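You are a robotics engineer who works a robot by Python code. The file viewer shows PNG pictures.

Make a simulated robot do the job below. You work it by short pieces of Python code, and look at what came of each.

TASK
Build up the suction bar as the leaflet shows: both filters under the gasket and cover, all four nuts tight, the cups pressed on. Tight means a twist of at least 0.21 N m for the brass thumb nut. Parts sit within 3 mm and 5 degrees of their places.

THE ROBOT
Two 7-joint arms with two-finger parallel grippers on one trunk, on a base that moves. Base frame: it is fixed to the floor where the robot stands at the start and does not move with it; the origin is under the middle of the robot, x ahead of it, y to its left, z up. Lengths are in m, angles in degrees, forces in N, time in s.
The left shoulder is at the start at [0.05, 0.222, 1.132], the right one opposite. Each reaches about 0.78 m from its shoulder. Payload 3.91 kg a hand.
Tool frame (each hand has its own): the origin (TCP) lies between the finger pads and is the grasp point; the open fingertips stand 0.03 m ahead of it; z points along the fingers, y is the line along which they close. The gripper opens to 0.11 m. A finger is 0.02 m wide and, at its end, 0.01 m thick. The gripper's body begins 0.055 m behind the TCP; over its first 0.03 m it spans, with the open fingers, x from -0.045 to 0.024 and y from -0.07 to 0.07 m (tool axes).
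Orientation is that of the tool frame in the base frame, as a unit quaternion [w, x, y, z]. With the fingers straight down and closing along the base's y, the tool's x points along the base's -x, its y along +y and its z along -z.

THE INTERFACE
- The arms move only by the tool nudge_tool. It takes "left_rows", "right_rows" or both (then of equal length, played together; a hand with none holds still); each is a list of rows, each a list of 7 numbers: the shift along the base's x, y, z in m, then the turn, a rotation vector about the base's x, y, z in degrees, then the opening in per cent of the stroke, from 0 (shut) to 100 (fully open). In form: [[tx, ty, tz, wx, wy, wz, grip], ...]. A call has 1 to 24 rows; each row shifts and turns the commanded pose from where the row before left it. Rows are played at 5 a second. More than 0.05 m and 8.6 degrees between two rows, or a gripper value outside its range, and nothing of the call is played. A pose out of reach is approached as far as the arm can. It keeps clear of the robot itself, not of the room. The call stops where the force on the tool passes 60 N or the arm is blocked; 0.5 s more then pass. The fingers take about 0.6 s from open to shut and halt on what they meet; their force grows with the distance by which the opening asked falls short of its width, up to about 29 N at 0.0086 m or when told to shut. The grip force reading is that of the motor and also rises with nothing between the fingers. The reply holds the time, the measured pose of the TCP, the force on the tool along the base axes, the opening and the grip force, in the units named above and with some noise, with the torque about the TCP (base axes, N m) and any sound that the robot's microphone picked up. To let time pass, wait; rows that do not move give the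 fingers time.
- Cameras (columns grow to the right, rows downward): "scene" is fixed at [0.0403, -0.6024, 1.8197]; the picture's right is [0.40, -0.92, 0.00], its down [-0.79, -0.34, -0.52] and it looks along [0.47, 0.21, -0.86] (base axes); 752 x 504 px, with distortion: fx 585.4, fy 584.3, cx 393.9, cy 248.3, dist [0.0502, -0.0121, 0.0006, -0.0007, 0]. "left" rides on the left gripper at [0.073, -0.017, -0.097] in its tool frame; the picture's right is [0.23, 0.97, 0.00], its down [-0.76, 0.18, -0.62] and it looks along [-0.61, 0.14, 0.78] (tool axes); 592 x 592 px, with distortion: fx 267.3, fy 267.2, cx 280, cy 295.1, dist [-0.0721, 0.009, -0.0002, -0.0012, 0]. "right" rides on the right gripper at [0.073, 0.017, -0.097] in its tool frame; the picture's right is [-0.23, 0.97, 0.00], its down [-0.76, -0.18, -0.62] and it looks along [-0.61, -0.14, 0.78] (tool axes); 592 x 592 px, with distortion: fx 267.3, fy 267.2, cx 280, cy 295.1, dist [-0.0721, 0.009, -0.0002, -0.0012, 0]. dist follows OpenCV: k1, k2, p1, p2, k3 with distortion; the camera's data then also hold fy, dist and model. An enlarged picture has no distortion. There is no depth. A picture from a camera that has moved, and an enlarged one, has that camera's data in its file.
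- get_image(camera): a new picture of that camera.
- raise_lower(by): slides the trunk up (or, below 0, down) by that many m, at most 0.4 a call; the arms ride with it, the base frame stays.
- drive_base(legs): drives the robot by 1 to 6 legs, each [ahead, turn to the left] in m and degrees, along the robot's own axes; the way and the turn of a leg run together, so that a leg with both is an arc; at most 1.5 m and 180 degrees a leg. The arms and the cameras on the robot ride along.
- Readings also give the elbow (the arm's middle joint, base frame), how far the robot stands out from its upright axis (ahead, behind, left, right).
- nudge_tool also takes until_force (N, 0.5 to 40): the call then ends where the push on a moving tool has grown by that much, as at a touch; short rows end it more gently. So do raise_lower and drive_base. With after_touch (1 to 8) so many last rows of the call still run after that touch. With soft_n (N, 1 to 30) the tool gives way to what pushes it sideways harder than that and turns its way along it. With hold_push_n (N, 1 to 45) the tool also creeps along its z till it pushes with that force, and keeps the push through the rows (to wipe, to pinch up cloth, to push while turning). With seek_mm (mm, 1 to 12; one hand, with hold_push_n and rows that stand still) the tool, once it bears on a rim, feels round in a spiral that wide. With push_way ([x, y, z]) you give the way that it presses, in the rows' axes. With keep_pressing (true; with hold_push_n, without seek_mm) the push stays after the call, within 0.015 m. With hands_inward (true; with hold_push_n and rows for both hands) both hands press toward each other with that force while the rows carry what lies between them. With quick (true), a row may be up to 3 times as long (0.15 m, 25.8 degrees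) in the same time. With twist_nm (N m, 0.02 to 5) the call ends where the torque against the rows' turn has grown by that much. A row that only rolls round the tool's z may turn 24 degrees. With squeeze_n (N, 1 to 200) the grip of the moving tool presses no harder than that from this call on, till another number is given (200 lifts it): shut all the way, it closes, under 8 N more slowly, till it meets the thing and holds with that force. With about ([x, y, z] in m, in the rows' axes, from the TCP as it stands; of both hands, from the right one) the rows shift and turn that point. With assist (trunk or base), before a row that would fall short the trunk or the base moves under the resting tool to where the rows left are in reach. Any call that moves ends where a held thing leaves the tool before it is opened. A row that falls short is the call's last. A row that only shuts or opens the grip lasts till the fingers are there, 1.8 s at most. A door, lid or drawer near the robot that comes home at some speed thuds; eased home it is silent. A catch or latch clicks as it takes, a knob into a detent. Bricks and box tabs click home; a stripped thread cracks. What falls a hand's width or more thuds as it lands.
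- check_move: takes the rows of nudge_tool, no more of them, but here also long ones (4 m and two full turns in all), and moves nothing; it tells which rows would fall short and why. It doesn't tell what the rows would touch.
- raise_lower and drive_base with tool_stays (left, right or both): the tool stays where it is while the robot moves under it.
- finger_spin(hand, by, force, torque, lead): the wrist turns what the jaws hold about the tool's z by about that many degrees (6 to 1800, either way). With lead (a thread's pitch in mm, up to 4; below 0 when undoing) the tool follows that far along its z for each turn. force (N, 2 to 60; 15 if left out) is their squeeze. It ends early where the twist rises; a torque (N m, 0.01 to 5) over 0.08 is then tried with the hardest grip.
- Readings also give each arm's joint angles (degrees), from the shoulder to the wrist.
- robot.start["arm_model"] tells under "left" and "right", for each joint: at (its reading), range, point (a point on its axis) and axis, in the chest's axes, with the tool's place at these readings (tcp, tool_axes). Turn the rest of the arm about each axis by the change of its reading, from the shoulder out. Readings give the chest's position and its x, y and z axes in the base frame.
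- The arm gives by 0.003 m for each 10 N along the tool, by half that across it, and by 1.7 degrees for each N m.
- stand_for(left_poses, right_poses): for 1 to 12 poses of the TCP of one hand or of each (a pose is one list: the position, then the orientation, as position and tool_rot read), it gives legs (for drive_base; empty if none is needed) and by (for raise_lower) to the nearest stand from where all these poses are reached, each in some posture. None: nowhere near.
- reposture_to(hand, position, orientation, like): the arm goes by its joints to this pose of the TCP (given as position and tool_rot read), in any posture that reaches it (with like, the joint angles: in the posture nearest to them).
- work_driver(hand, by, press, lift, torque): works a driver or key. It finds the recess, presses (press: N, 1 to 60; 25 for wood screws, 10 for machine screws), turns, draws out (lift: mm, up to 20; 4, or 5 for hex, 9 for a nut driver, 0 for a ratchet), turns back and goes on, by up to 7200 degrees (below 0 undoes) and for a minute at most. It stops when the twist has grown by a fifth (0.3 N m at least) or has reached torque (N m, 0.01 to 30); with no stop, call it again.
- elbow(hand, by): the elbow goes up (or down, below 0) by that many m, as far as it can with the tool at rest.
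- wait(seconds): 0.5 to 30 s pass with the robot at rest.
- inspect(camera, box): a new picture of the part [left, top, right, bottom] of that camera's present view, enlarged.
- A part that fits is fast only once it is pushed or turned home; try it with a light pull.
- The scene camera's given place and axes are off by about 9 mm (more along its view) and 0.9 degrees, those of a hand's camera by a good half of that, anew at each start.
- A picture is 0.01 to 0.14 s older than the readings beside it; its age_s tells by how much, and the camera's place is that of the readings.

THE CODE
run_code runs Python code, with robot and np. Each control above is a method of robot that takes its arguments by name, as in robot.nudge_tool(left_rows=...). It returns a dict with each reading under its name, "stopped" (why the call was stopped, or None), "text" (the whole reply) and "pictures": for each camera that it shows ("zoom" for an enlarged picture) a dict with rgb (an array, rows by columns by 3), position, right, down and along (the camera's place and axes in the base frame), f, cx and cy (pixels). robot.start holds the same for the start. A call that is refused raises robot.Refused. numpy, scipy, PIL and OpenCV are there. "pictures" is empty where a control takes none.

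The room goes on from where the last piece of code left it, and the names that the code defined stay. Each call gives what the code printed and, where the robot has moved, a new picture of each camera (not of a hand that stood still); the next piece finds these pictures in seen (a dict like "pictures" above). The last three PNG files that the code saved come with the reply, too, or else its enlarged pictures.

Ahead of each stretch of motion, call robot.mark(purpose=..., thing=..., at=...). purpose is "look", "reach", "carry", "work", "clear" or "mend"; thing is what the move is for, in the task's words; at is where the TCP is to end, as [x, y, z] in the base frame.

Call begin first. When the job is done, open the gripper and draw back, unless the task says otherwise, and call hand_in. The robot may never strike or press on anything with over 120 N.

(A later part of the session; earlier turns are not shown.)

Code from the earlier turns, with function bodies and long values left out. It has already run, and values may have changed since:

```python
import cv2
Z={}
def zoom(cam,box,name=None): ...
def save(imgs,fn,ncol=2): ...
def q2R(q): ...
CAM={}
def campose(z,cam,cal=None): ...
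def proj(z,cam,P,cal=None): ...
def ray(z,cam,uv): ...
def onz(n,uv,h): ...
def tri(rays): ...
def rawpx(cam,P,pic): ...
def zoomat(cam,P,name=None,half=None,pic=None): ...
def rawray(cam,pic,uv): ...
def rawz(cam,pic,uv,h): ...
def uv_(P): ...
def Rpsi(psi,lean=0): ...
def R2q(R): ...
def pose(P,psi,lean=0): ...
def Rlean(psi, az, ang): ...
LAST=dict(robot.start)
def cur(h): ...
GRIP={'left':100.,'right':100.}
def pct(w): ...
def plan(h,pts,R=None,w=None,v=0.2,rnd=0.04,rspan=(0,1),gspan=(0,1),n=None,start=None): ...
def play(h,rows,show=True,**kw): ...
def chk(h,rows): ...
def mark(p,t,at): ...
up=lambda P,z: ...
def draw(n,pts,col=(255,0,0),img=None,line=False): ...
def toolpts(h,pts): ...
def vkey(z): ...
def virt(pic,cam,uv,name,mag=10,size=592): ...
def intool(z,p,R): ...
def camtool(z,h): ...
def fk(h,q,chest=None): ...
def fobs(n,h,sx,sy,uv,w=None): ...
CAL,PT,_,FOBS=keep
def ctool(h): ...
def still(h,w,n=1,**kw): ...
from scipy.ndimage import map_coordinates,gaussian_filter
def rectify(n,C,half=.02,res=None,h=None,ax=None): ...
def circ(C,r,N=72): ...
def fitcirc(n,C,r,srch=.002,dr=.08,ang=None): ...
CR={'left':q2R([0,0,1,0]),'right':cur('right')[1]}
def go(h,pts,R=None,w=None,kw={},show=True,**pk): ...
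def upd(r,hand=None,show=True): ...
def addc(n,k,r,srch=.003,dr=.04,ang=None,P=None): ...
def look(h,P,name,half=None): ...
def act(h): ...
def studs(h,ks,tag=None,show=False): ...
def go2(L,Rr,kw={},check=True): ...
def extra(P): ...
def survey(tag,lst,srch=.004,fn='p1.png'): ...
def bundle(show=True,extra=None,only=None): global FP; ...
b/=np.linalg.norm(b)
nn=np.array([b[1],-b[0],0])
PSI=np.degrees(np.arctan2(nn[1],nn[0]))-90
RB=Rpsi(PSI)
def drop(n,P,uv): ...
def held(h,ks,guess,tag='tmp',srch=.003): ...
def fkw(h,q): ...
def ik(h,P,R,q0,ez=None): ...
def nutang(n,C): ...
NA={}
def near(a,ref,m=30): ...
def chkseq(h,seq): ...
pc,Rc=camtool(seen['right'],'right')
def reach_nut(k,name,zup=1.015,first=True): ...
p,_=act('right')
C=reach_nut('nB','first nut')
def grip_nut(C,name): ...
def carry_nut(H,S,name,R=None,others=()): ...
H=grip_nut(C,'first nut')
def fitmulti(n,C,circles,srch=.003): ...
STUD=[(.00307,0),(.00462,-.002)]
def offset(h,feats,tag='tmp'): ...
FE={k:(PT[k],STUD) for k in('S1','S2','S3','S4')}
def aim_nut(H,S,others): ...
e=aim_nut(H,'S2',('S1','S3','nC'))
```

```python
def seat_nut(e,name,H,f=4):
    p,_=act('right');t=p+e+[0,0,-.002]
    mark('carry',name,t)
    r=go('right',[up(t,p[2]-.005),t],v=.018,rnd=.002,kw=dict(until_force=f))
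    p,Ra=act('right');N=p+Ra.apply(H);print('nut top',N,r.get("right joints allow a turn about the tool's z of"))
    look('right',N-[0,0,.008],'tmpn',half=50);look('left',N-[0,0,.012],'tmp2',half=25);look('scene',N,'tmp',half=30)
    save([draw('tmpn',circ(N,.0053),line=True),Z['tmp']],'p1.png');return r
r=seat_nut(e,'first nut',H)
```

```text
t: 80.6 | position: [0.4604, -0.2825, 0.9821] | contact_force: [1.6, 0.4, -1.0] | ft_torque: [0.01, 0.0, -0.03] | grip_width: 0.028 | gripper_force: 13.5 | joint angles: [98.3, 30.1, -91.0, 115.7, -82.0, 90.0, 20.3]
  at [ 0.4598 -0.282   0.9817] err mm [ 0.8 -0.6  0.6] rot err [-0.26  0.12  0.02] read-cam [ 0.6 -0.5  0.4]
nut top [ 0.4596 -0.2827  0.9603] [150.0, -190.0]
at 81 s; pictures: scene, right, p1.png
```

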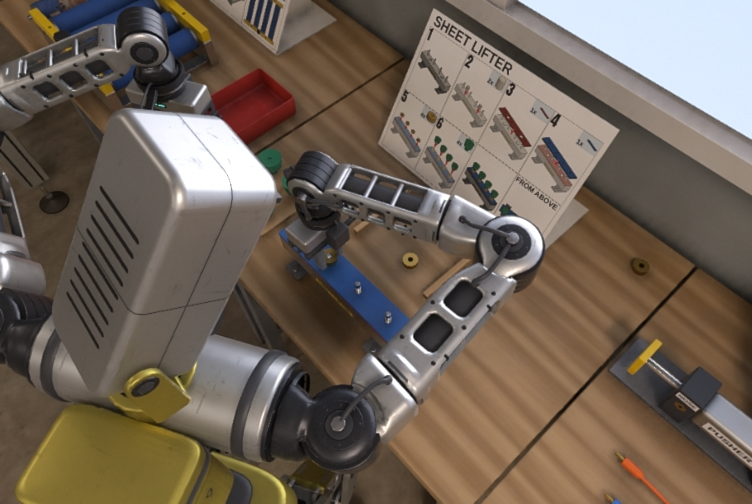

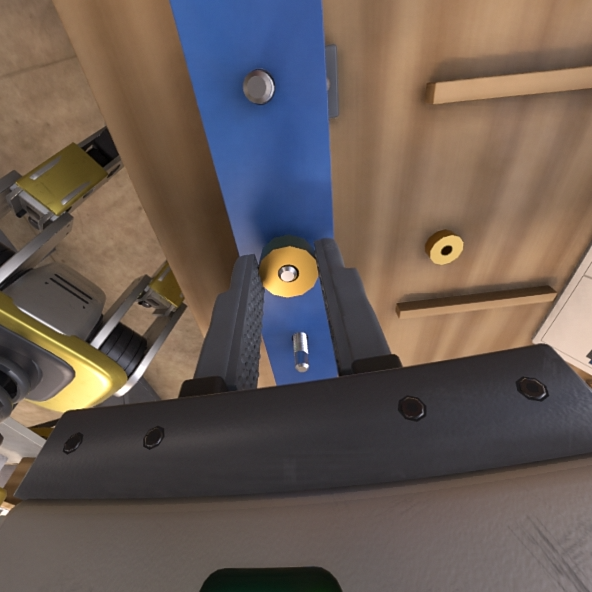

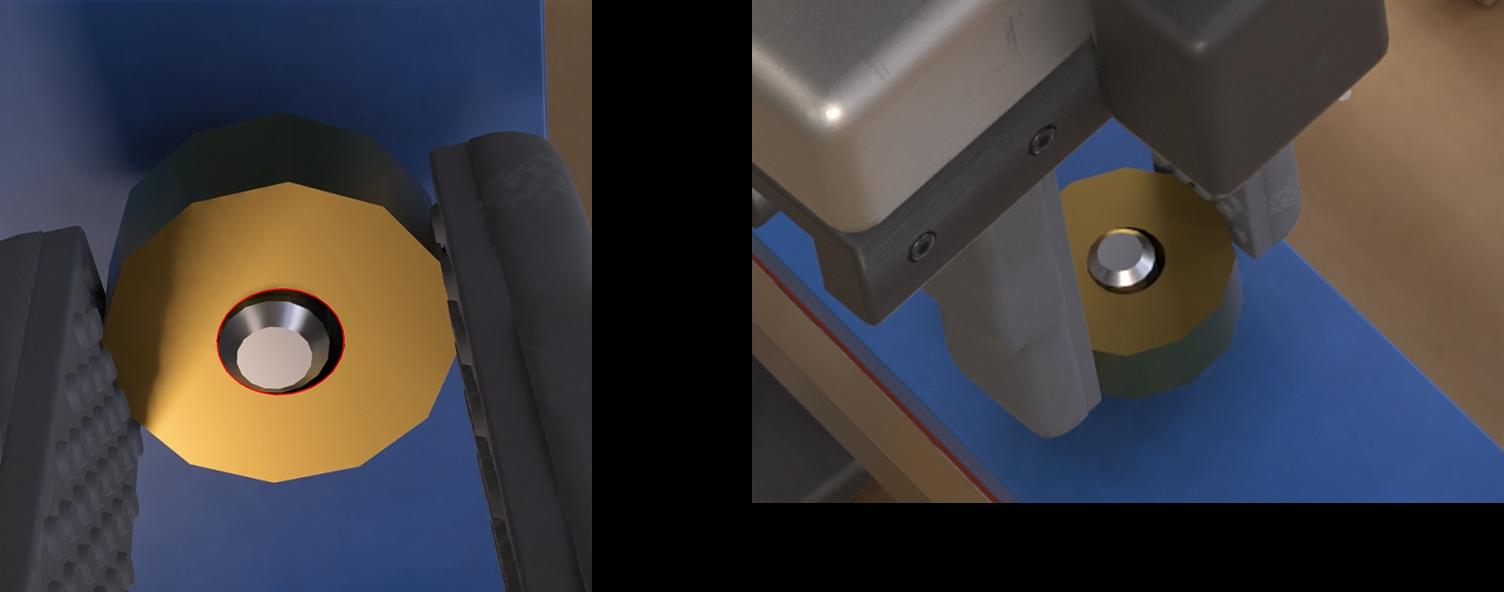

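```python
p,_=act('right');t=p-.0005*nn+[0,0,-.013]
mark('carry','first nut',t)
r=go('right',[up(t,p[2]-.001),t],v=.010,rnd=.001,kw=dict(until_force=3))
p,Ra=act('right');N=p+Ra.apply(H);print('nut top',N)
look('right',N-[0,0,.008],'tmpn',half=50);look('scene',N,'tmp',half=30)
save([draw('tmpn',circ(N,.0053),line=True),Z['tmp']],'p1.png')
```

```text
t: 82.5 | position: [0.4589, -0.2805, 0.9743] | contact_force: [0.0, 0.7, -0.5] | ft_torque: [-0.03, 0.02, 0.03] | grip_width: 0.028 | gripper_force: 13.0 | joint angles: [97.7, 30.1, -91.4, 115.9, -82.8, 89.5, 20.3] | stopped in row 7 (right hand): the force on the tool changed by as much as was asked; the commanded pose now lies on the row's line, as far along as the tool got
STOPPED stopped in row 7 (right hand): the force on the tool changed by as much as was asked; the commanded pose now lies on the row's line, as far along as the tool got
  at [ 0.4583 -0.2804  0.9747] err mm [-1.   1.3  6. ] rot err [-0.12  0.14  0.03] read-cam [ 0.6 -0.1 -0.4]
nut top [ 0.4582 -0.2812  0.9533]
at 82 s; pictures: scene, right, p1.png
```

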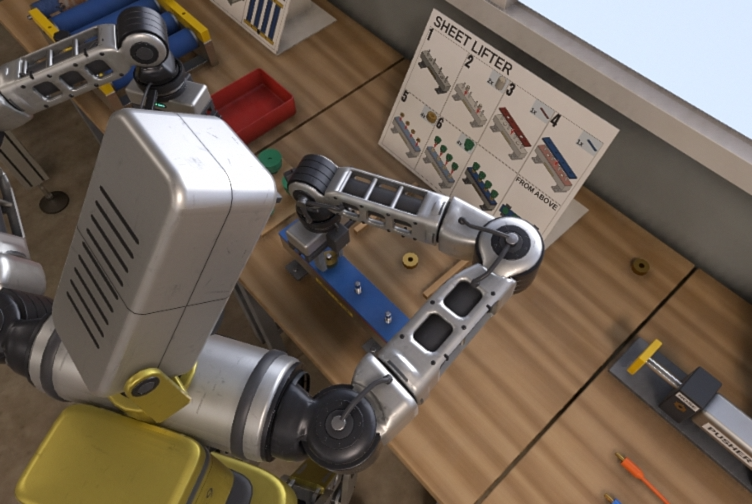

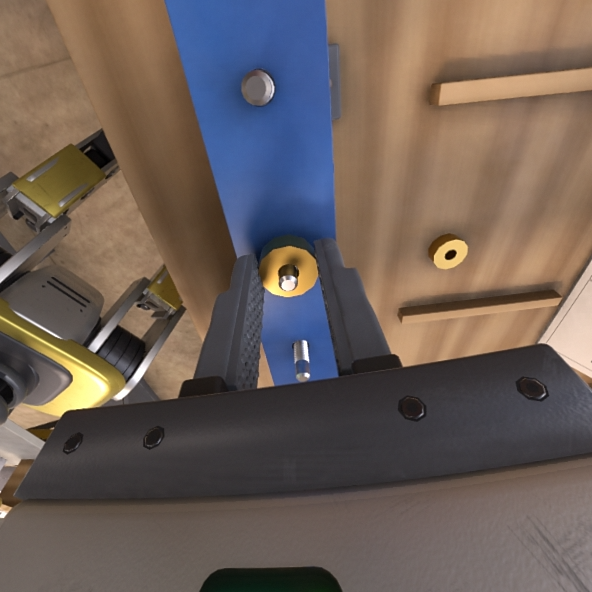

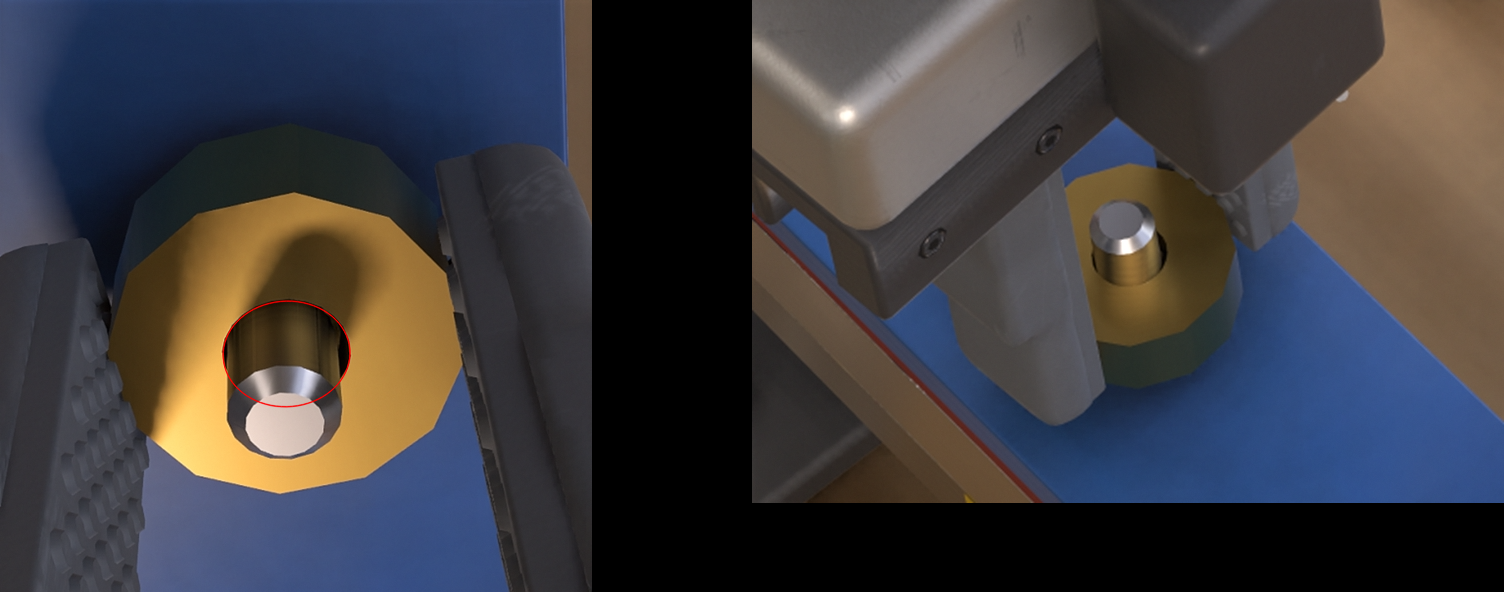

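```python
mark('work','first nut',p-[0,0,.007])
r=robot.finger_spin(hand='right',by=1800,force=15,torque=.3,lead=1.5);print(r['text']);upd(r,'right',False)
p,Ra=act('right');print(p,(Ra*Rpsi(0).inv()).as_rotvec(degrees=True))
def nutlook(S):
    N=up(PT[S],.946);look('right',N,'tmpn',half=55);look('scene',N,'tmp',half=30)
    ims=[]
    for n in ('tmpn','tmp'):
        C,im=fitmulti(n,PT[S],STUD)
        for z_,rr in ((.946,.0148),(.934,.0148)): im=draw(n,circ(up(C,z_),rr),img=im,line=True,col=(0,255,0))
        ims.append(im)
    save(ims,'p1.png')
nutlook('S2')
```

```text
t: 135.8
left_position: [0.5025, -0.0155, 1.0986]
left_tool_rot: [0.0, -0.06, 0.998, 0.0]
left_contact_force: [-0.2, -0.2, 0.5]
left_mean force: [0.06, 0.14, -0.24]
left_ft_torque: [0.01, 0.01, 0.0]
left_grip_width: 0.11
left_gripper_force: 0.1
left_joint angles: [109.2, 43.7, -85.5, 98.3, 106.8, -105.3, 57.5]
left_elbow: [0.3134, 0.1863, 1.2068]
right_position: [0.4584, -0.281, 0.9697]
right_tool_rot: [0.005, 0.527, 0.85, -0.002]
right_contact_force: [-0.1, 0.6, 0.5]
right_mean force: [0.15, -0.07, -0.08]
right_ft_torque: [0.01, -0.02, 0.0]
right_grip_width: 0.0445
right_gripper_force: 0.0
right_joint angles: [82.1, 28.4, -75.7, 116.4, -92.0, 103.0, -22.6]
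right_elbow: [0.4549, -0.5625, 1.1002]
trunk travel left (down, up): [-0.373, 0.11]
robot x, y, heading: [0.0953, -0.2542, 6.9]
stands out: [0.477, 0.293, 0.477, 0.409]
chest position: [0.0977, -0.2552, 1.1312]
chest axes: [[0.9931, 0.1173, 0.0], [-0.1173, 0.9931, 0.0], [0.0, 0.0, 1.0]]
fingers rolled: 1211.0
strokes: 10
stopped: the twist at the wrist rose to the torque asked for
[ 0.4575 -0.2812  0.9694] [ -0.2018  -0.761  -63.7195]
at 136 s; pictures: scene, right, p1.png
```

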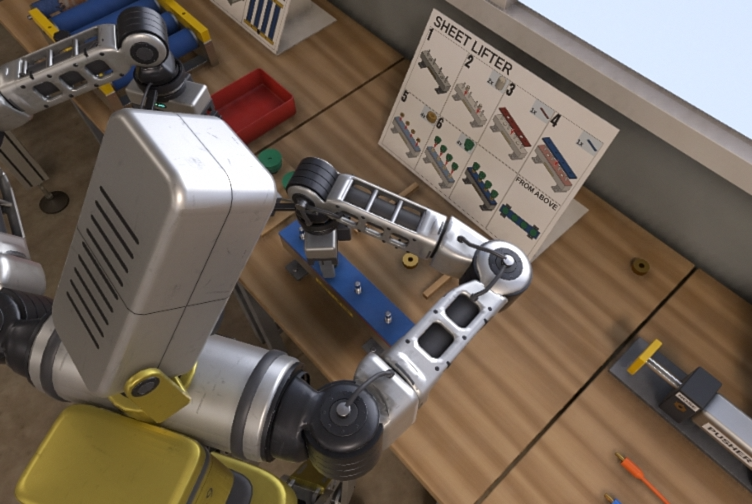

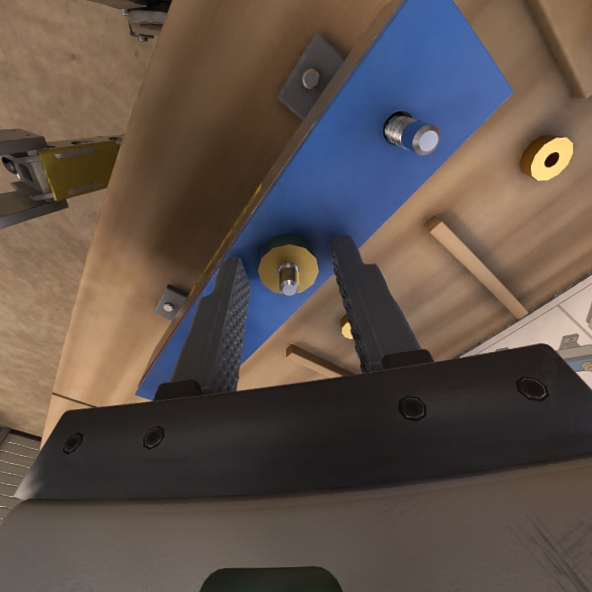

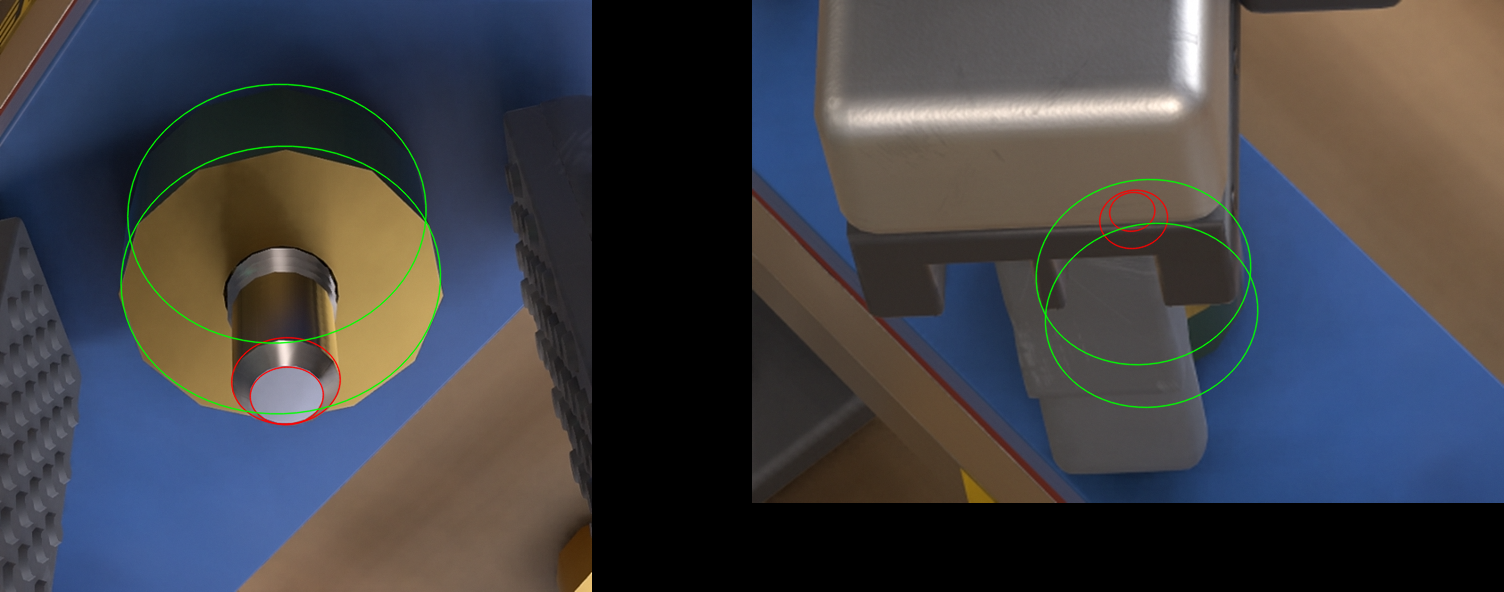

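```python
def resync(h): CR[h]=act(h)[1];GRIP[h]=pct(LAST[h+'_grip_width'])
resync('right')
C=reach_nut('nC','second nut')
assert np.linalg.norm(C-PT['nC'])<.0028
H=grip_nut(C,'second nut')
e=carry_nut(H,'S3','second nut',R=RB,others=('S2','S4'))
```

```text
t: 138.7 | position: [0.5622, -0.3917, 0.8995] | contact_force: [-0.8, 0.4, 0.1] | ft_torque: [-0.02, 0.0, 0.0] | grip_width: 0.0445 | gripper_force: 0.0 | joint angles: [79.5, 45.4, -84.2, 102.1, -97.4, 89.9, -14.0]
  at [ 0.5618 -0.3918  0.8994] err mm [-0.2  0.5 -0.6] rot err [0.15 0.04 0.05] read-cam [0.4 0.1 0.1]
nut [ 0.5617 -0.3911  0.8622] [-0.3  1.2  0. ] 10.578517333333334
  at [ 0.5619 -0.3927  0.8817] err mm [ 0.2 -1.5  0. ] rot err [0.21 0.07 0.02] read-cam [ 0.4 -0.4  0.2]
t: 140.8 | position: [0.5625, -0.393, 0.8818] | contact_force: [0.1, 1.0, 0.6] | mean force: [0.2, 0.04, 0.04] | ft_torque: [-0.04, -0.01, 0.0] | grip_width: 0.0281 | gripper_force: 13.1 | joint angles: [77.7, 45.2, -85.0, 101.5, -99.1, 87.9, -14.2]
held [ 0.1243  0.1393 19.4091] 10.553077333333334
t: 143.6 | position: [0.43, -0.3502, 1.002] | contact_force: [-0.5, 0.0, -0.9] | ft_torque: [-0.02, -0.03, 0.01] | grip_width: 0.0281 | gripper_force: 12.8 | joint angles: [92.1, 44.1, -78.3, 128.7, -80.3, 99.1, 25.2]
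  at [ 0.429  -0.3502  1.0021] err mm [0.1 0.8 0.4] rot err [ 0.14  0.27 -0.06] read-cam [ 1.  -0.  -0.1]
held now [ 0.152   0.1505 19.4091] 10.571733333333333
   feat [ 0.33 -0.12]
   feat [0.41 0.21]
   d [ 0.29 -0.09 -0.25]
stud - nut [  0.3102  -0.961  -20.6818]
at 144 s; pictures: scene, right, p0.png, p1.png
```

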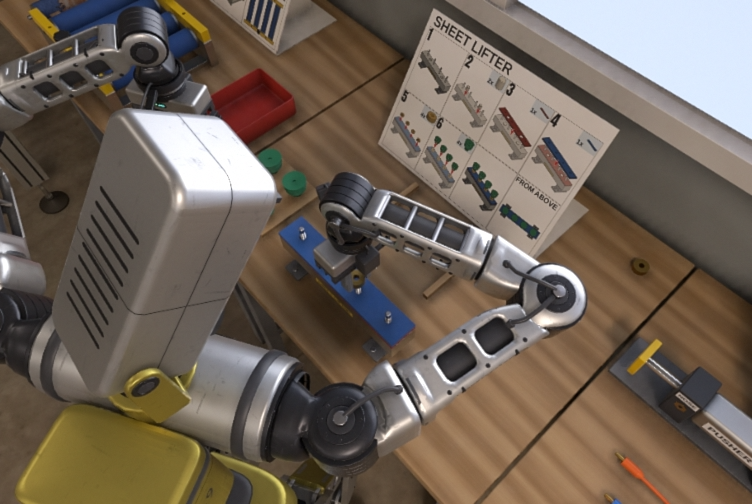

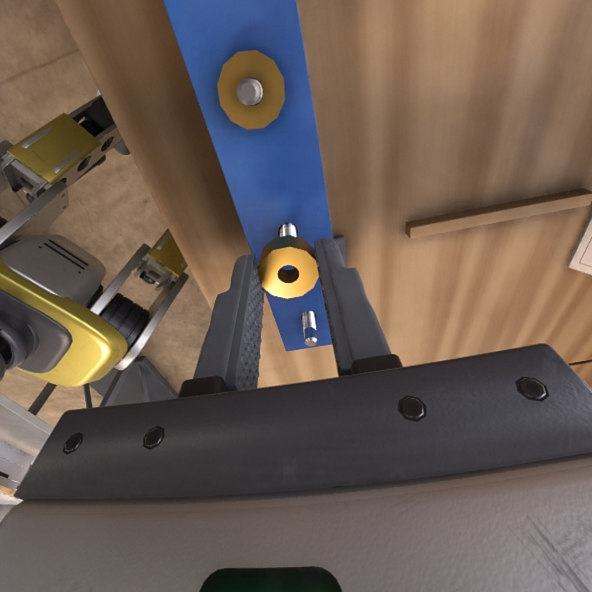

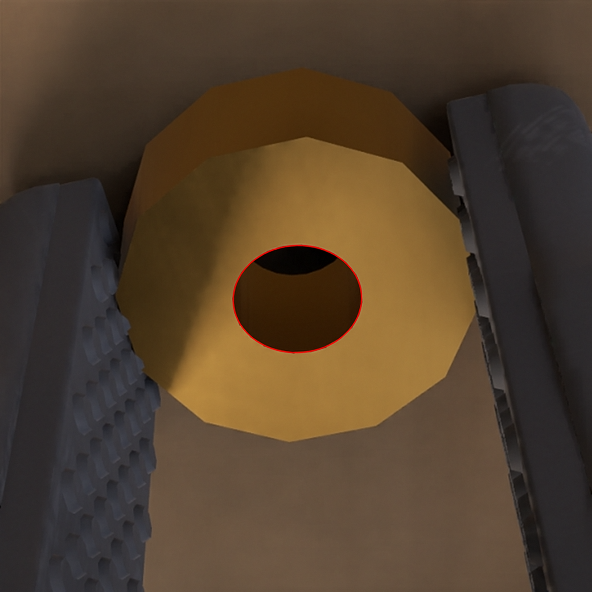

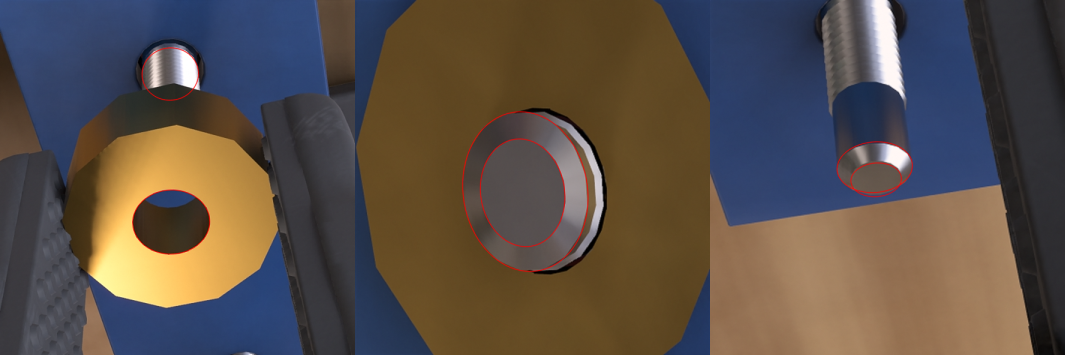

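```python
def seat_nut(e,name,H,f=4):
    p,_=act('right');t=p+e+[0,0,-.0125]
    mark('carry',name,t+[0,0,.003])
    r=go('right',[up(t,p[2]-.005),t],v=.018,rnd=.002,kw=dict(until_force=f))
    p,Ra=act('right');N=p+Ra.apply(H);print('nut top',N,r.get("right joints allow a turn about the tool's z of"))
    look('right',N-[0,0,.008],'tmpn',half=50)
    save([draw('tmpn',circ(N,.0053),line=True)],'p0.png');return N
def nutlook(S):
    N=up(PT[S],.947);look('right',N,'tmpn',half=55);n='tmpn'
    C,im=fitmulti(n,PT[S],STUD)
    for z_,rr in ((.947,.0148),(.935,.0148)): im=draw(n,circ(up(C,z_),rr),img=im,line=True,col=(0,255,0))
    save([im],'p1.png')
def spin(S,name):
    p,_=act('right');mark('work',name,p-[0,0,.005])
    r=robot.finger_spin(hand='right',by=1800,force=15,torque=.3,lead=1.5);upd(r,'right');resync('right')
    p,Ra=act('right');print(p,(Ra*Rpsi(0).inv()).as_rotvec(degrees=True));nutlook(S);return r
N=seat_nut(e,'second nut',H)
if abs(N[2]-.9533)<.002: spin('S3','second nut')
```

```text
t: 147.0 | position: [0.43, -0.3506, 0.9713] | contact_force: [-0.3, 0.0, -0.3] | ft_torque: [-0.01, -0.07, -0.01] | grip_width: 0.0281 | gripper_force: 13.1 | joint angles: [88.2, 44.8, -81.0, 129.8, -85.8, 96.6, 24.8] | stopped in row 13 (right hand): the force on the tool changed by as much as was asked; the commanded pose now lies on the row's line, as far along as the tool got
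STOPPED stopped in row 13 (right hand): the force on the tool changed by as much as was asked; the commanded pose now lies on the row's line, as far along as the tool got
  at [ 0.4294 -0.3509  0.9711] err mm [0.  0.3 2.2] rot err [0.12 0.27 0.  ] read-cam [0.6 0.3 0.2]
nut top [ 0.4294 -0.3508  0.9516] [140.0, -190.0]
t: 198.0 | position: [0.4277, -0.3514, 0.9679] | contact_force: [0.8, 0.6, 0.6] | mean force: [0.31, 0.08, 0.54] | ft_torque: [0.02, 0.02, 0.0] | grip_width: 0.0438 | gripper_force: 0.0 | joint angles: [72.2, 41.4, -64.8, 130.0, -91.8, 108.4, -83.3] | fingers rolled: 1087.0 | strokes: 10 | stopped: the twist at the wrist rose to the torque asked for
[ 0.4282 -0.3511  0.9674] [ 0.1544  0.0905 -4.568 ]
at 198 s; pictures: scene, right, p0.png, p1.png
```

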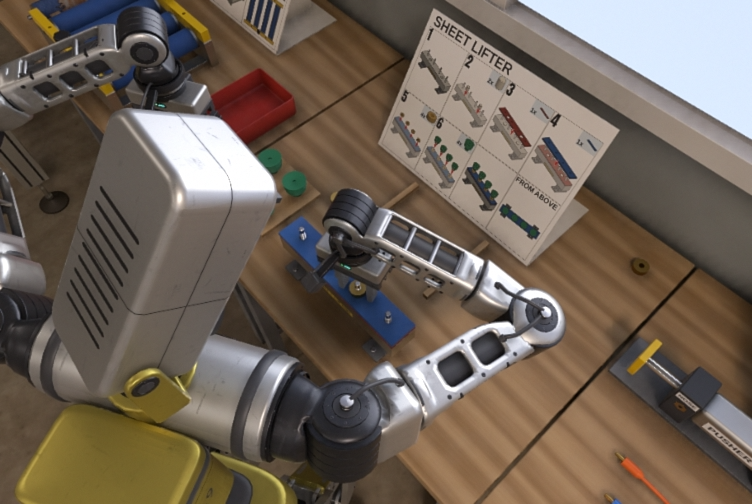

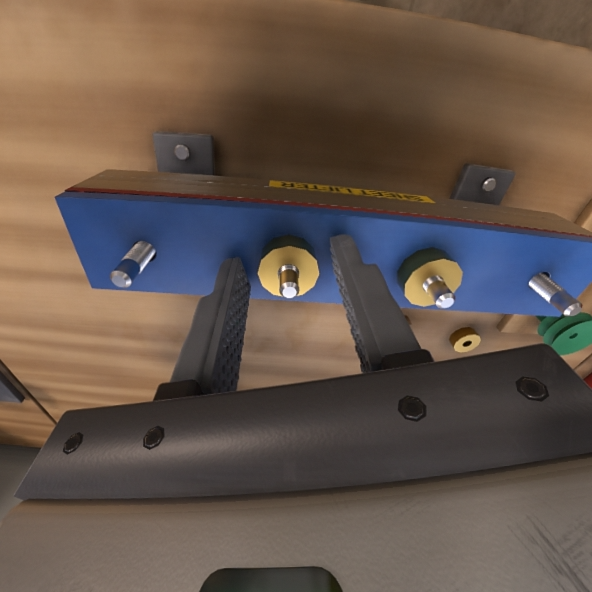

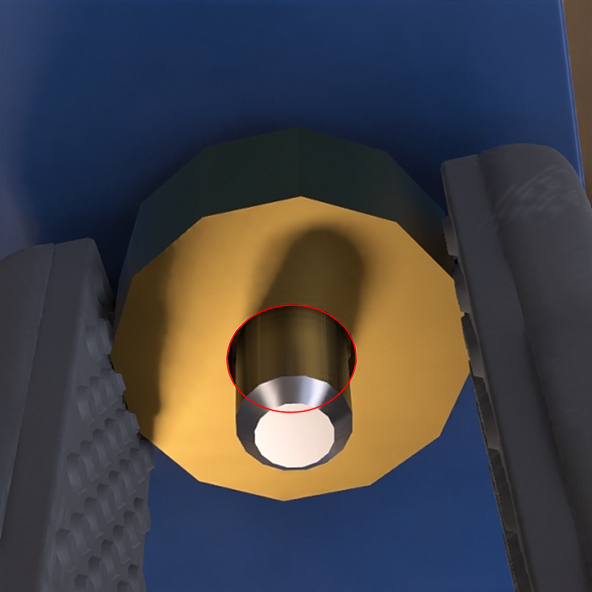

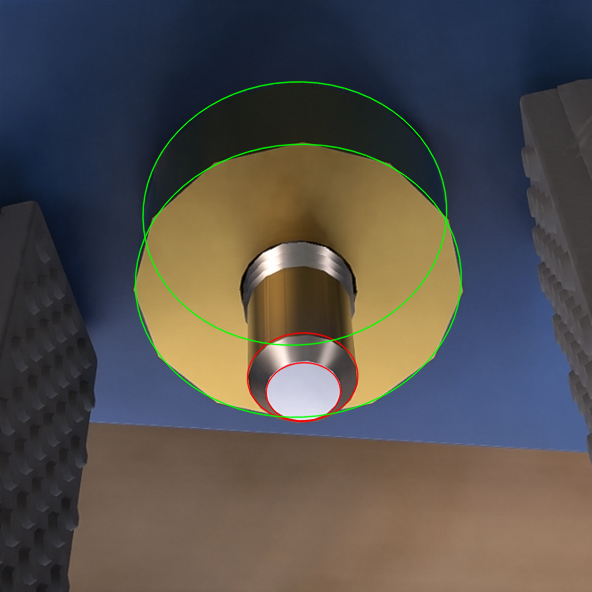

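```python
LEAN=22;RD=Rlean(-44,-44,LEAN);zt=RD.apply([0,0,1])
def dgrasp(C):
    tip=up(C,.858)+zt*((.858-(.8512+.01*np.sin(np.radians(LEAN))))/-zt[2]);return tip-zt*.03
tD=dgrasp(PT['nD']);HD=RD.inv().apply(PT['nD']-tD);print(tD,HD)
p,_=act('right')
way=[up(p,1.02),up(tD-zt*.05,1.0),tD+[0,0,.02]]
rows=plan('right',way,RD,w=.045,v=.22,rnd=.05,rspan=(.15,.9),start=(p,CR['right']));chk('right',rows)
for S in ('S4','S1'):
  for ps in (-44,-80,-113,-140):
    R2=Rlean(ps,ps,LEAN);t=PT[S]-R2.apply(HD)
    print(S,ps,end=' ');chkseq('right',[(up(p,1.02),None),(way[1],RD),(tD,None),(way[1],None),(up(t,1.02),R2),(t-[0,0,.01],None),(up(PT[S],.973),Rpsi(ps))])
```

```text
[ 0.7185 -0.7864  0.8828] [-0.0016 -0.      0.0228]
20 every row is in reach
S4 -44 7 right hand would fall short: row 5, 6, 7 (row 5: joint 4 at its end (1 is at the shoulder); short by 0.037 m and 0.0 degrees; another posture of the arm reaches the last pose; with assist the robot looks for a place from which the rows are in reach)
S4 -80 7 every row is in reach
S4 -113 7 every row is in reach
S4 -140 7 every row is in reach
S1 -44 7 every row is in reach
S1 -80 7 every row is in reach
S1 -113 7 every row is in reach
S1 -140 7 every row is in reach
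at 198 s; pictures: scene
```

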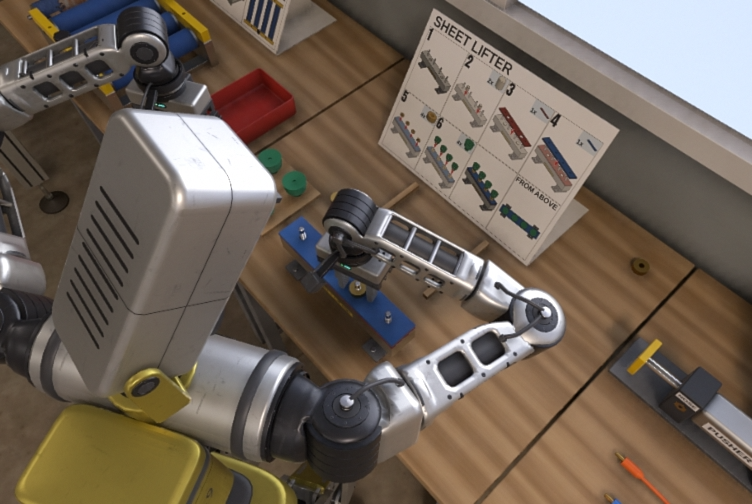

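```python
mid=.80*nn-.41*b
way=[up(p,1.025),up(mid,1.0),up(tD-zt*.03,.95),tD+[0,0,.02]]
rows=plan('right',way,RD,w=.045,v=.22,rnd=.05,rspan=(.15,.85),start=(p,CR['right']));txt=robot.check_move(right_rows=rows)['text'];print(txt);assert txt.startswith('every')
mark('reach','third nut',tD)
go('right',way,RD,w=.045,v=.22,rnd=.05,rspan=(.15,.85))
look('right',PT['nD'],'r_nD',half=50);C,r2=addc('r_nD','nD',.0053,.004,.02);print(nutang('r_nD',C))
save([draw('r_nD',circ(C,r2),line=True)],'p1.png')
```

```text
every row is in reach
t: 202.2 | position: [0.7205, -0.7872, 0.9021] | contact_force: [0.4, 0.9, 1.2] | ft_torque: [0.0, 0.0, -0.03] | grip_width: 0.0438 | gripper_force: 0.0 | joint angles: [78.7, 53.3, -77.5, 37.9, -109.9, 69.1, -142.3]
  at [ 0.7197 -0.7872  0.9013] err mm [ 1.3 -0.8 -1.4] rot err [ 0.08  0.21 -0.08] read-cam [ 0.8 -0.   0.8]
r_nD nD [ 0.7255 -0.7926  0.8622] d 10.51 [-0.2  0.8  0. ]
(np.float64(16.0), np.float64(0.014399999999999998))
at 202 s; pictures: scene, right, p1.png
```

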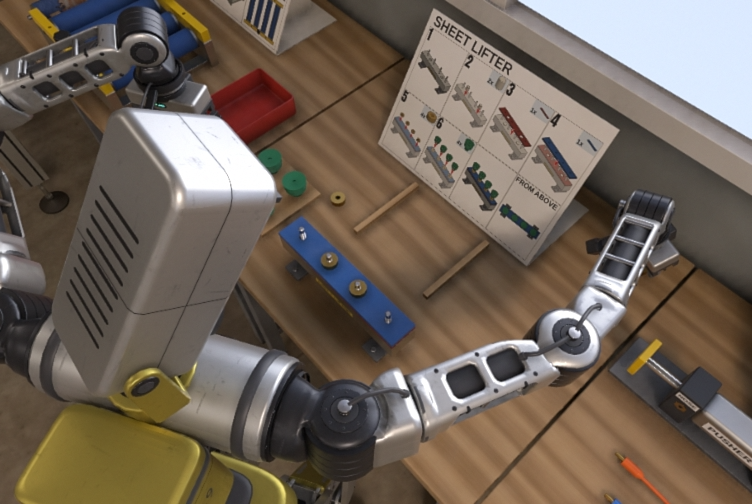

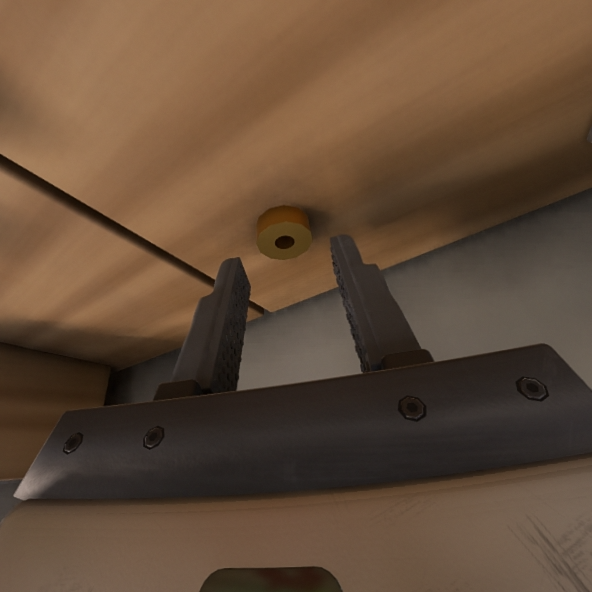

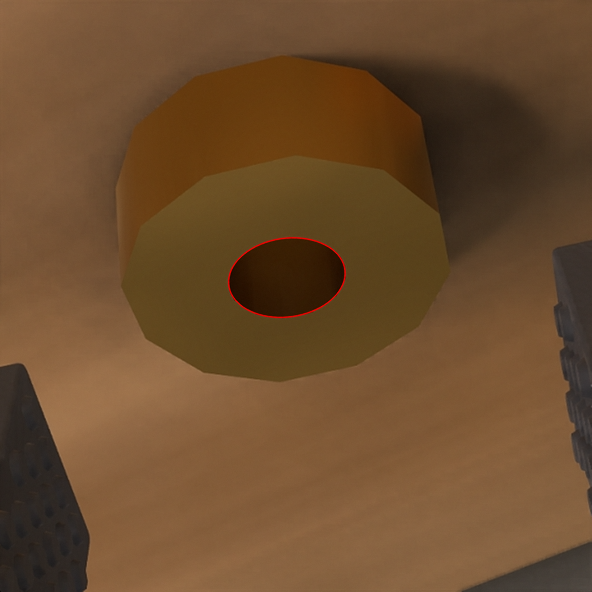

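```python
t=dgrasp(C)
go('right',[t],v=.03,kw=dict(until_force=4))
r=play('right',[[0,0,0,0,0,0,pct(.034)],[0,0,0,0,0,0,pct(.020)]],squeeze_n=15)
look('right',C,'s_nD',half=50);C2,r2=fitcirc('s_nD',C,.0053,.003,.02);p,Ra=act('right');H=Ra.inv().apply(C2-p);print('held',H*1e3,2e3*r2)
save([draw('s_nD',circ(C2,r2),line=True)],'p0.png')
assert .026<r['right_grip_width']<.031
R2=Rlean(PSI,PSI,LEAN);t=PT['S4']+[0,0,.020]-R2.apply(H)
way=[up(p-zt*.03,.96),up(mid,1.0),up(t,1.03),t]
rows=plan('right',way,R2,v=.2,rnd=.05,rspan=(.35,.88),start=(p,CR['right']));txt=robot.check_move(right_rows=rows)['text'];print(len(rows),txt);assert txt.startswith('every')
mark('carry','third nut',t-[0,0,.03])
go('right',way,R2,v=.2,rnd=.05,rspan=(.35,.88))
e=aim_nut(H,'S4',('S3',))
```

```text
t: 203.5 | position: [0.7184, -0.785, 0.8841] | contact_force: [-0.2, 0.0, 0.5] | ft_torque: [-0.02, 0.01, -0.03] | grip_width: 0.0438 | gripper_force: 0.1 | joint angles: [76.4, 53.3, -77.6, 38.4, -109.6, 67.1, -141.4]
  at [ 0.7178 -0.7851  0.8839] err mm [-0.5  0.5  1.1] rot err [ 0.21  0.2  -0.12] read-cam [0.6 0.1 0.2]
t: 204.7 | position: [0.7165, -0.7848, 0.884] | contact_force: [-0.3, 0.7, -0.1] | mean force: [0.01, 0.28, -0.11] | ft_torque: [0.01, 0.02, -0.01] | grip_width: 0.0283 | gripper_force: 14.4 | joint angles: [76.4, 53.5, -77.6, 38.7, -109.6, 67.1, -141.2]
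held [-2.6439  0.1588 24.3605] 10.546293333333333
20 every row is in reach
t: 209.0 | position: [0.4056, -0.4088, 1.0042] | contact_force: [-0.3, 0.7, -1.0] | ft_torque: [-0.01, -0.02, 0.02] | grip_width: 0.0283 | gripper_force: 14.1 | joint angles: [116.0, 41.7, -106.7, 127.9, -66.0, 99.8, 21.7]
  at [ 0.4048 -0.4089  1.0042] err mm [0.5 0.4 0.4] rot err [ 0.09 -0.15 -0.21] read-cam [0.8 0.1 0. ]
held now [-2.3069  0.1735 24.2253] 10.550816
   feat [0.19 0.74]
   d [ 0.17  0.72 -0.06]
stud - nut [ -0.4537  -0.0232 -20.4182]
at 209 s; pictures: scene, right, p0.png, p1.png
```

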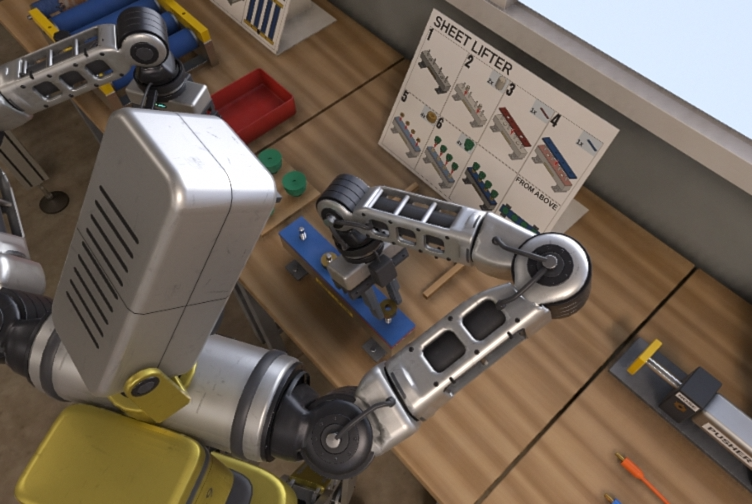

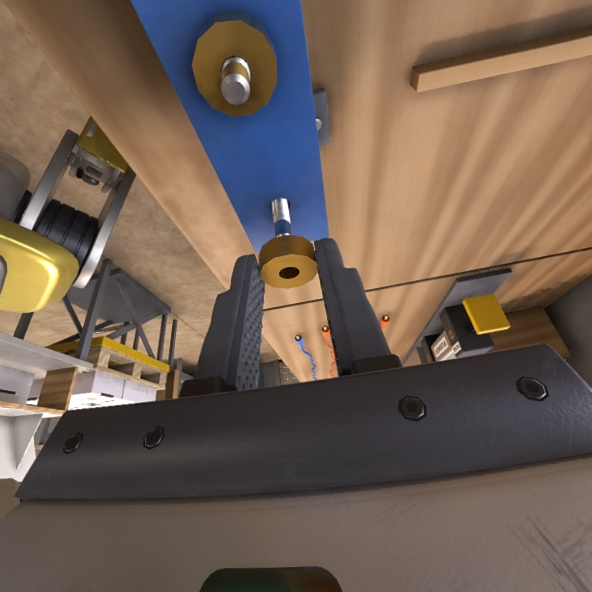

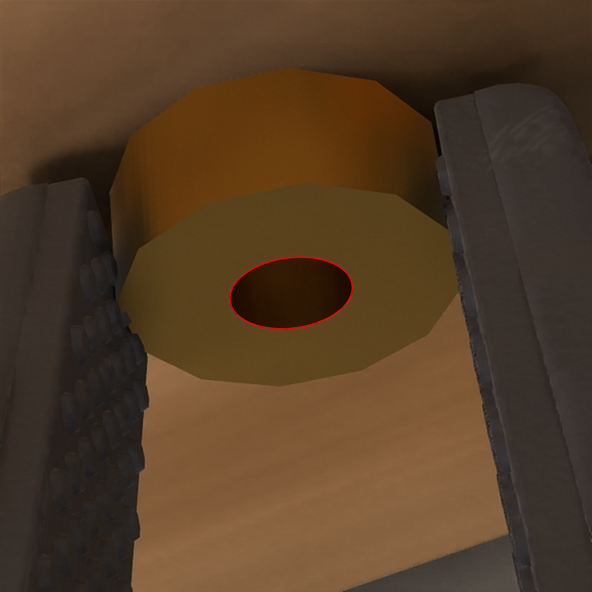

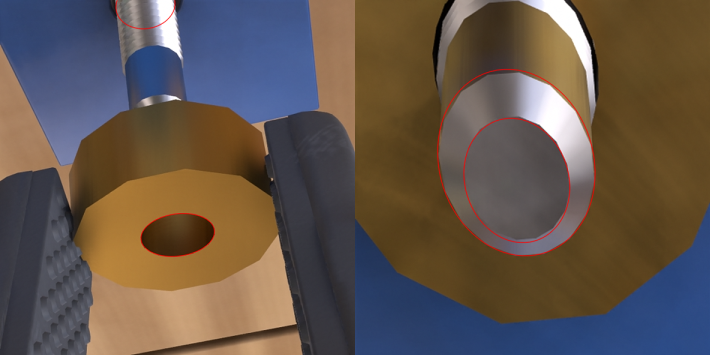

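```python
p,Ra=act('right');N=p+Ra.apply(H);C2,_=fitcirc('tmpn',N,.0053,.002,.02)
d=np.array([.00017,.00072,0])
look('scene',N,'tmp',half=30);Cs,r2=fitcirc('tmp',N,.0053,.002,.02);print(Cs,C2-d)
o1,d1=ray(Z['tmpn'],'right',proj(Z['tmpn'],'right',C2));T_=tri([(o1-d,d1),ray(Z['tmp'],'scene',proj(Z['tmp'],'scene',Cs))]);print(T_,(PT['S4']-T_)*1e3)
im=draw('tmpn',circ(PT['S4']+d-[0,0,.011],.0047),line=True);im=draw('tmpn',circ(PT['S4']+d-[0,0,.002],.00462),img=im,line=True)
for dz in (0,-.012): im=draw('tmpn',circ(C2+[0,0,dz],.0148),img=im,line=True,col=(0,255,0))
save([draw('tmp',circ(Cs,r2),line=True),im],'p1.png')
```

```text
[ 0.4006 -0.4198  0.9825] [ 0.4004 -0.4199  0.9825]
[ 0.4005 -0.4198  0.9827] [ -0.5959  -0.1727 -20.5114]
at 209 s; pictures: p1.png
```

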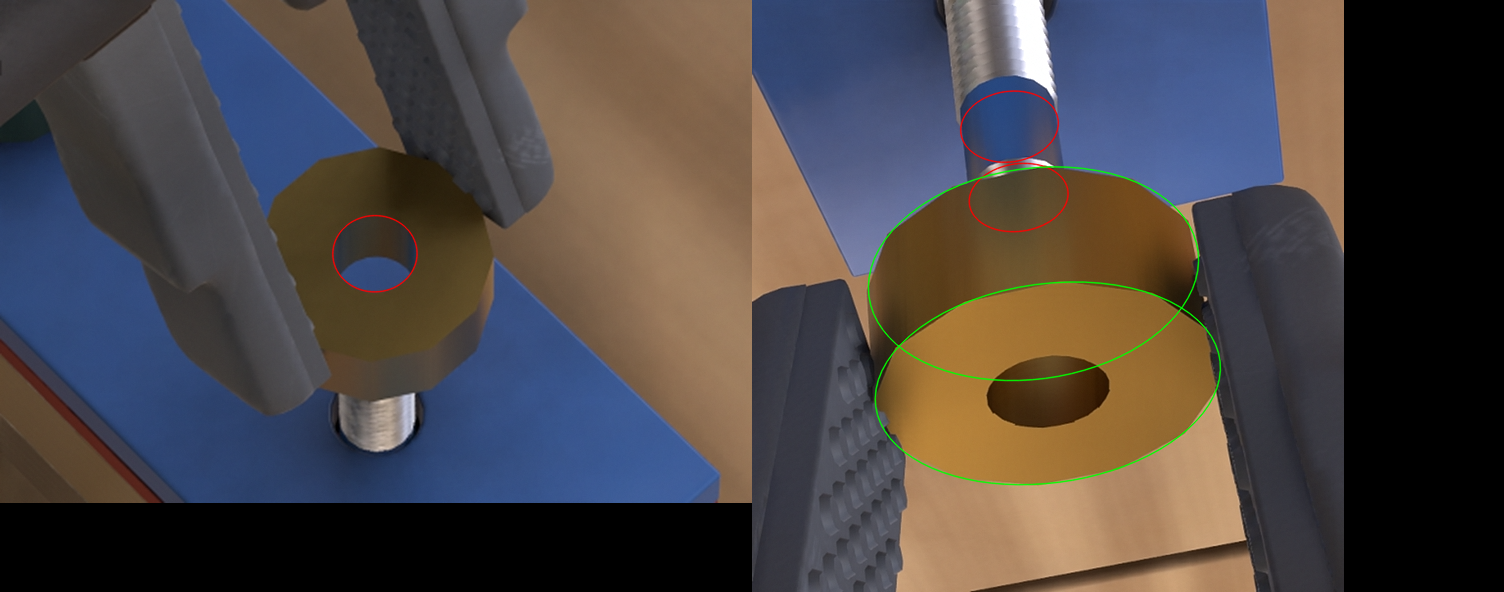

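```python
H=Ra.inv().apply(C2-p)
N=seat_nut(np.array([-.0005,0,-.0205]),'third nut',H)
assert abs(N[2]-.9525)<.0025
p,Ra=act('right');t=up(N,N[2]+.0205)
rows=plan('right',[t],RB,n=6,start=(p,CR['right']));txt=robot.check_move(right_rows=rows)['text'];print(txt);assert txt.startswith('every')
mark('reach','third nut',t)
still('right',.038)
go('right',[t],RB,n=6)
d,ims=offset('right',[FE['S3'],FE['S4']]);p,Ra=act('right')
print('stud axis in tool at nut height',Ra.inv().apply(up(PT['S4'],.946)+d-p)*1e3)
save(ims,'p1.png')
```

```text
t: 212.2 | position: [0.4044, -0.4095, 0.9745] | contact_force: [-0.8, 2.8, -1.0] | ft_torque: [0.0, 0.08, -0.01] | grip_width: 0.0283 | gripper_force: 14.2 | joint angles: [111.9, 41.5, -109.2, 128.9, -71.2, 96.8, 22.7] | stopped in row 13 (right hand): the force on the tool changed by as much as was asked; the commanded pose now lies on the row's line, as far along as the tool got
STOPPED stopped in row 13 (right hand): the force on the tool changed by as much as was asked; the commanded pose now lies on the row's line, as far along as the tool got
  at [ 0.4039 -0.4092  0.9739] err mm [-0.3 -0.4  2.7] rot err [ 0.16  0.02 -0.31] read-cam [ 0.5 -0.3  0.6]
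nut top [ 0.3997 -0.4195  0.9523] [160.0, -200.0]
every row is in reach
t: 212.7 | position: [0.4047, -0.4106, 0.9736] | contact_force: [0.2, 0.6, -0.2] | mean force: [-0.26, 1.04, -0.26] | ft_torque: [-0.01, -0.01, 0.04] | grip_width: 0.0382 | gripper_force: 0.1 | joint angles: [111.9, 41.7, -109.2, 128.9, -71.2, 96.9, 22.6]
t: 214.3 | position: [0.399, -0.4188, 0.9733] | contact_force: [-0.2, 0.5, 0.1] | ft_torque: [0.01, -0.02, 0.0] | grip_width: 0.0382 | gripper_force: 0.0 | joint angles: [111.9, 61.5, -105.1, 140.8, -80.3, 84.8, 17.3]
  at [ 0.3989 -0.4187  0.973 ] err mm [-0.8  0.8  0.2] rot err [ 0.02 -0.17 -0.16] read-cam [ 0.1 -0.1  0.3]
   feat [-1.27  0.27]
   feat [-1.25 -0.1 ]
   d [-1.17  0.2   0.41]
stud axis in tool at nut height [-1.0294  0.2077 26.5532]
at 214 s; pictures: scene, right, p0.png, p1.png
```

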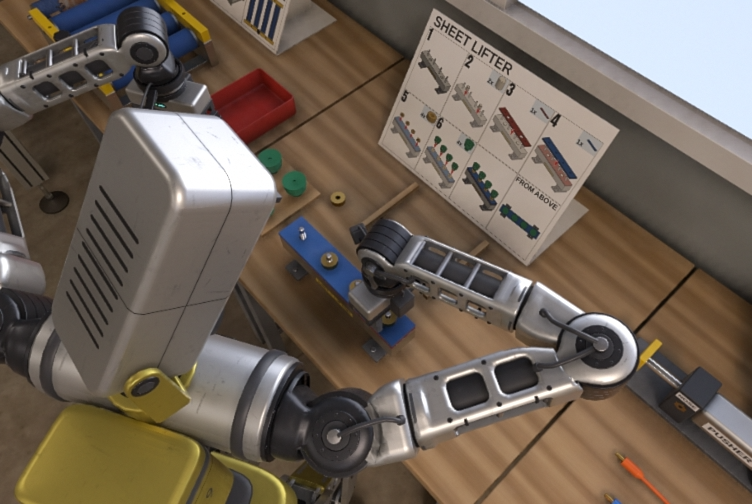

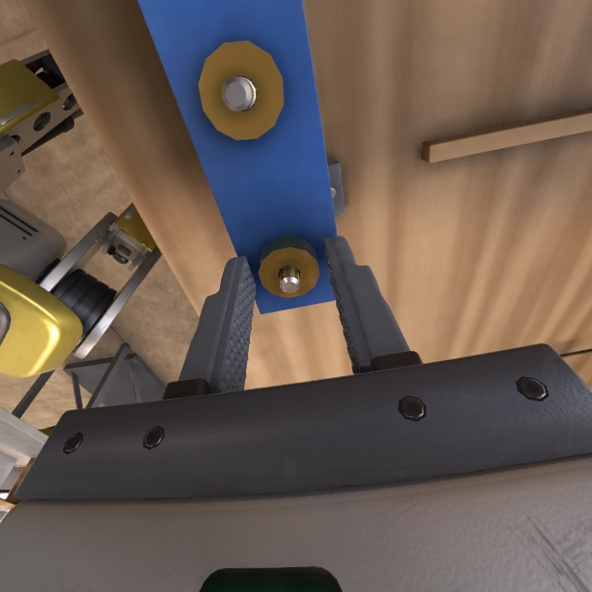

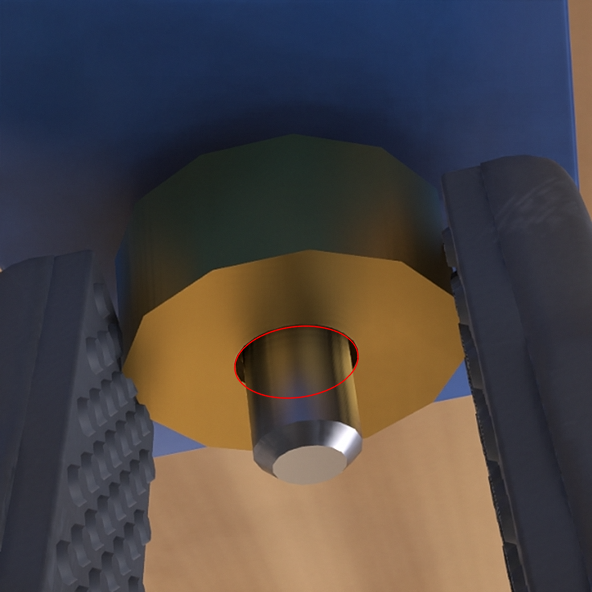

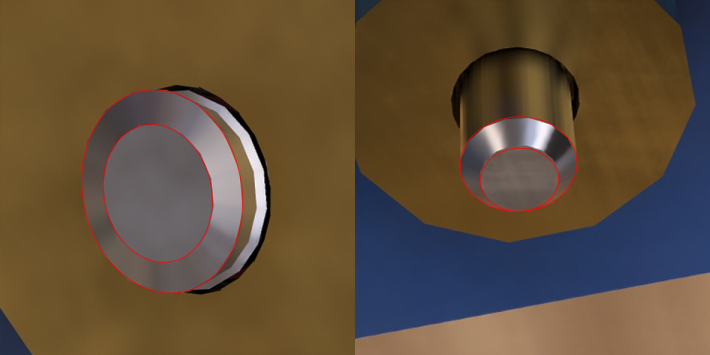

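```python
txt=robot.check_move(right_rows=[[0,0,0,0,0,a,35] for a in (-30,-30,60,30,30,30,25)])['text'];print(txt)
assert txt.startswith('every')
r=spin('S4','third nut')
```

```text
every row is in reach
t: 262.3 | position: [0.402, -0.4192, 0.9707] | contact_force: [-0.7, -0.1, -0.8] | mean force: [-0.15, 0.35, -0.15] | ft_torque: [-0.01, -0.02, -0.02] | grip_width: 0.0439 | gripper_force: 0.0 | joint angles: [62.2, 57.1, -52.2, 141.3, -89.1, 109.3, 31.5] | fingers rolled: 1086.0 | strokes: 9 | stopped: the twist at the wrist rose to the torque asked for
[ 0.4008 -0.4193  0.9702] [   1.0377    0.4748 -125.5074]
at 262 s; pictures: scene, right, p1.png
```

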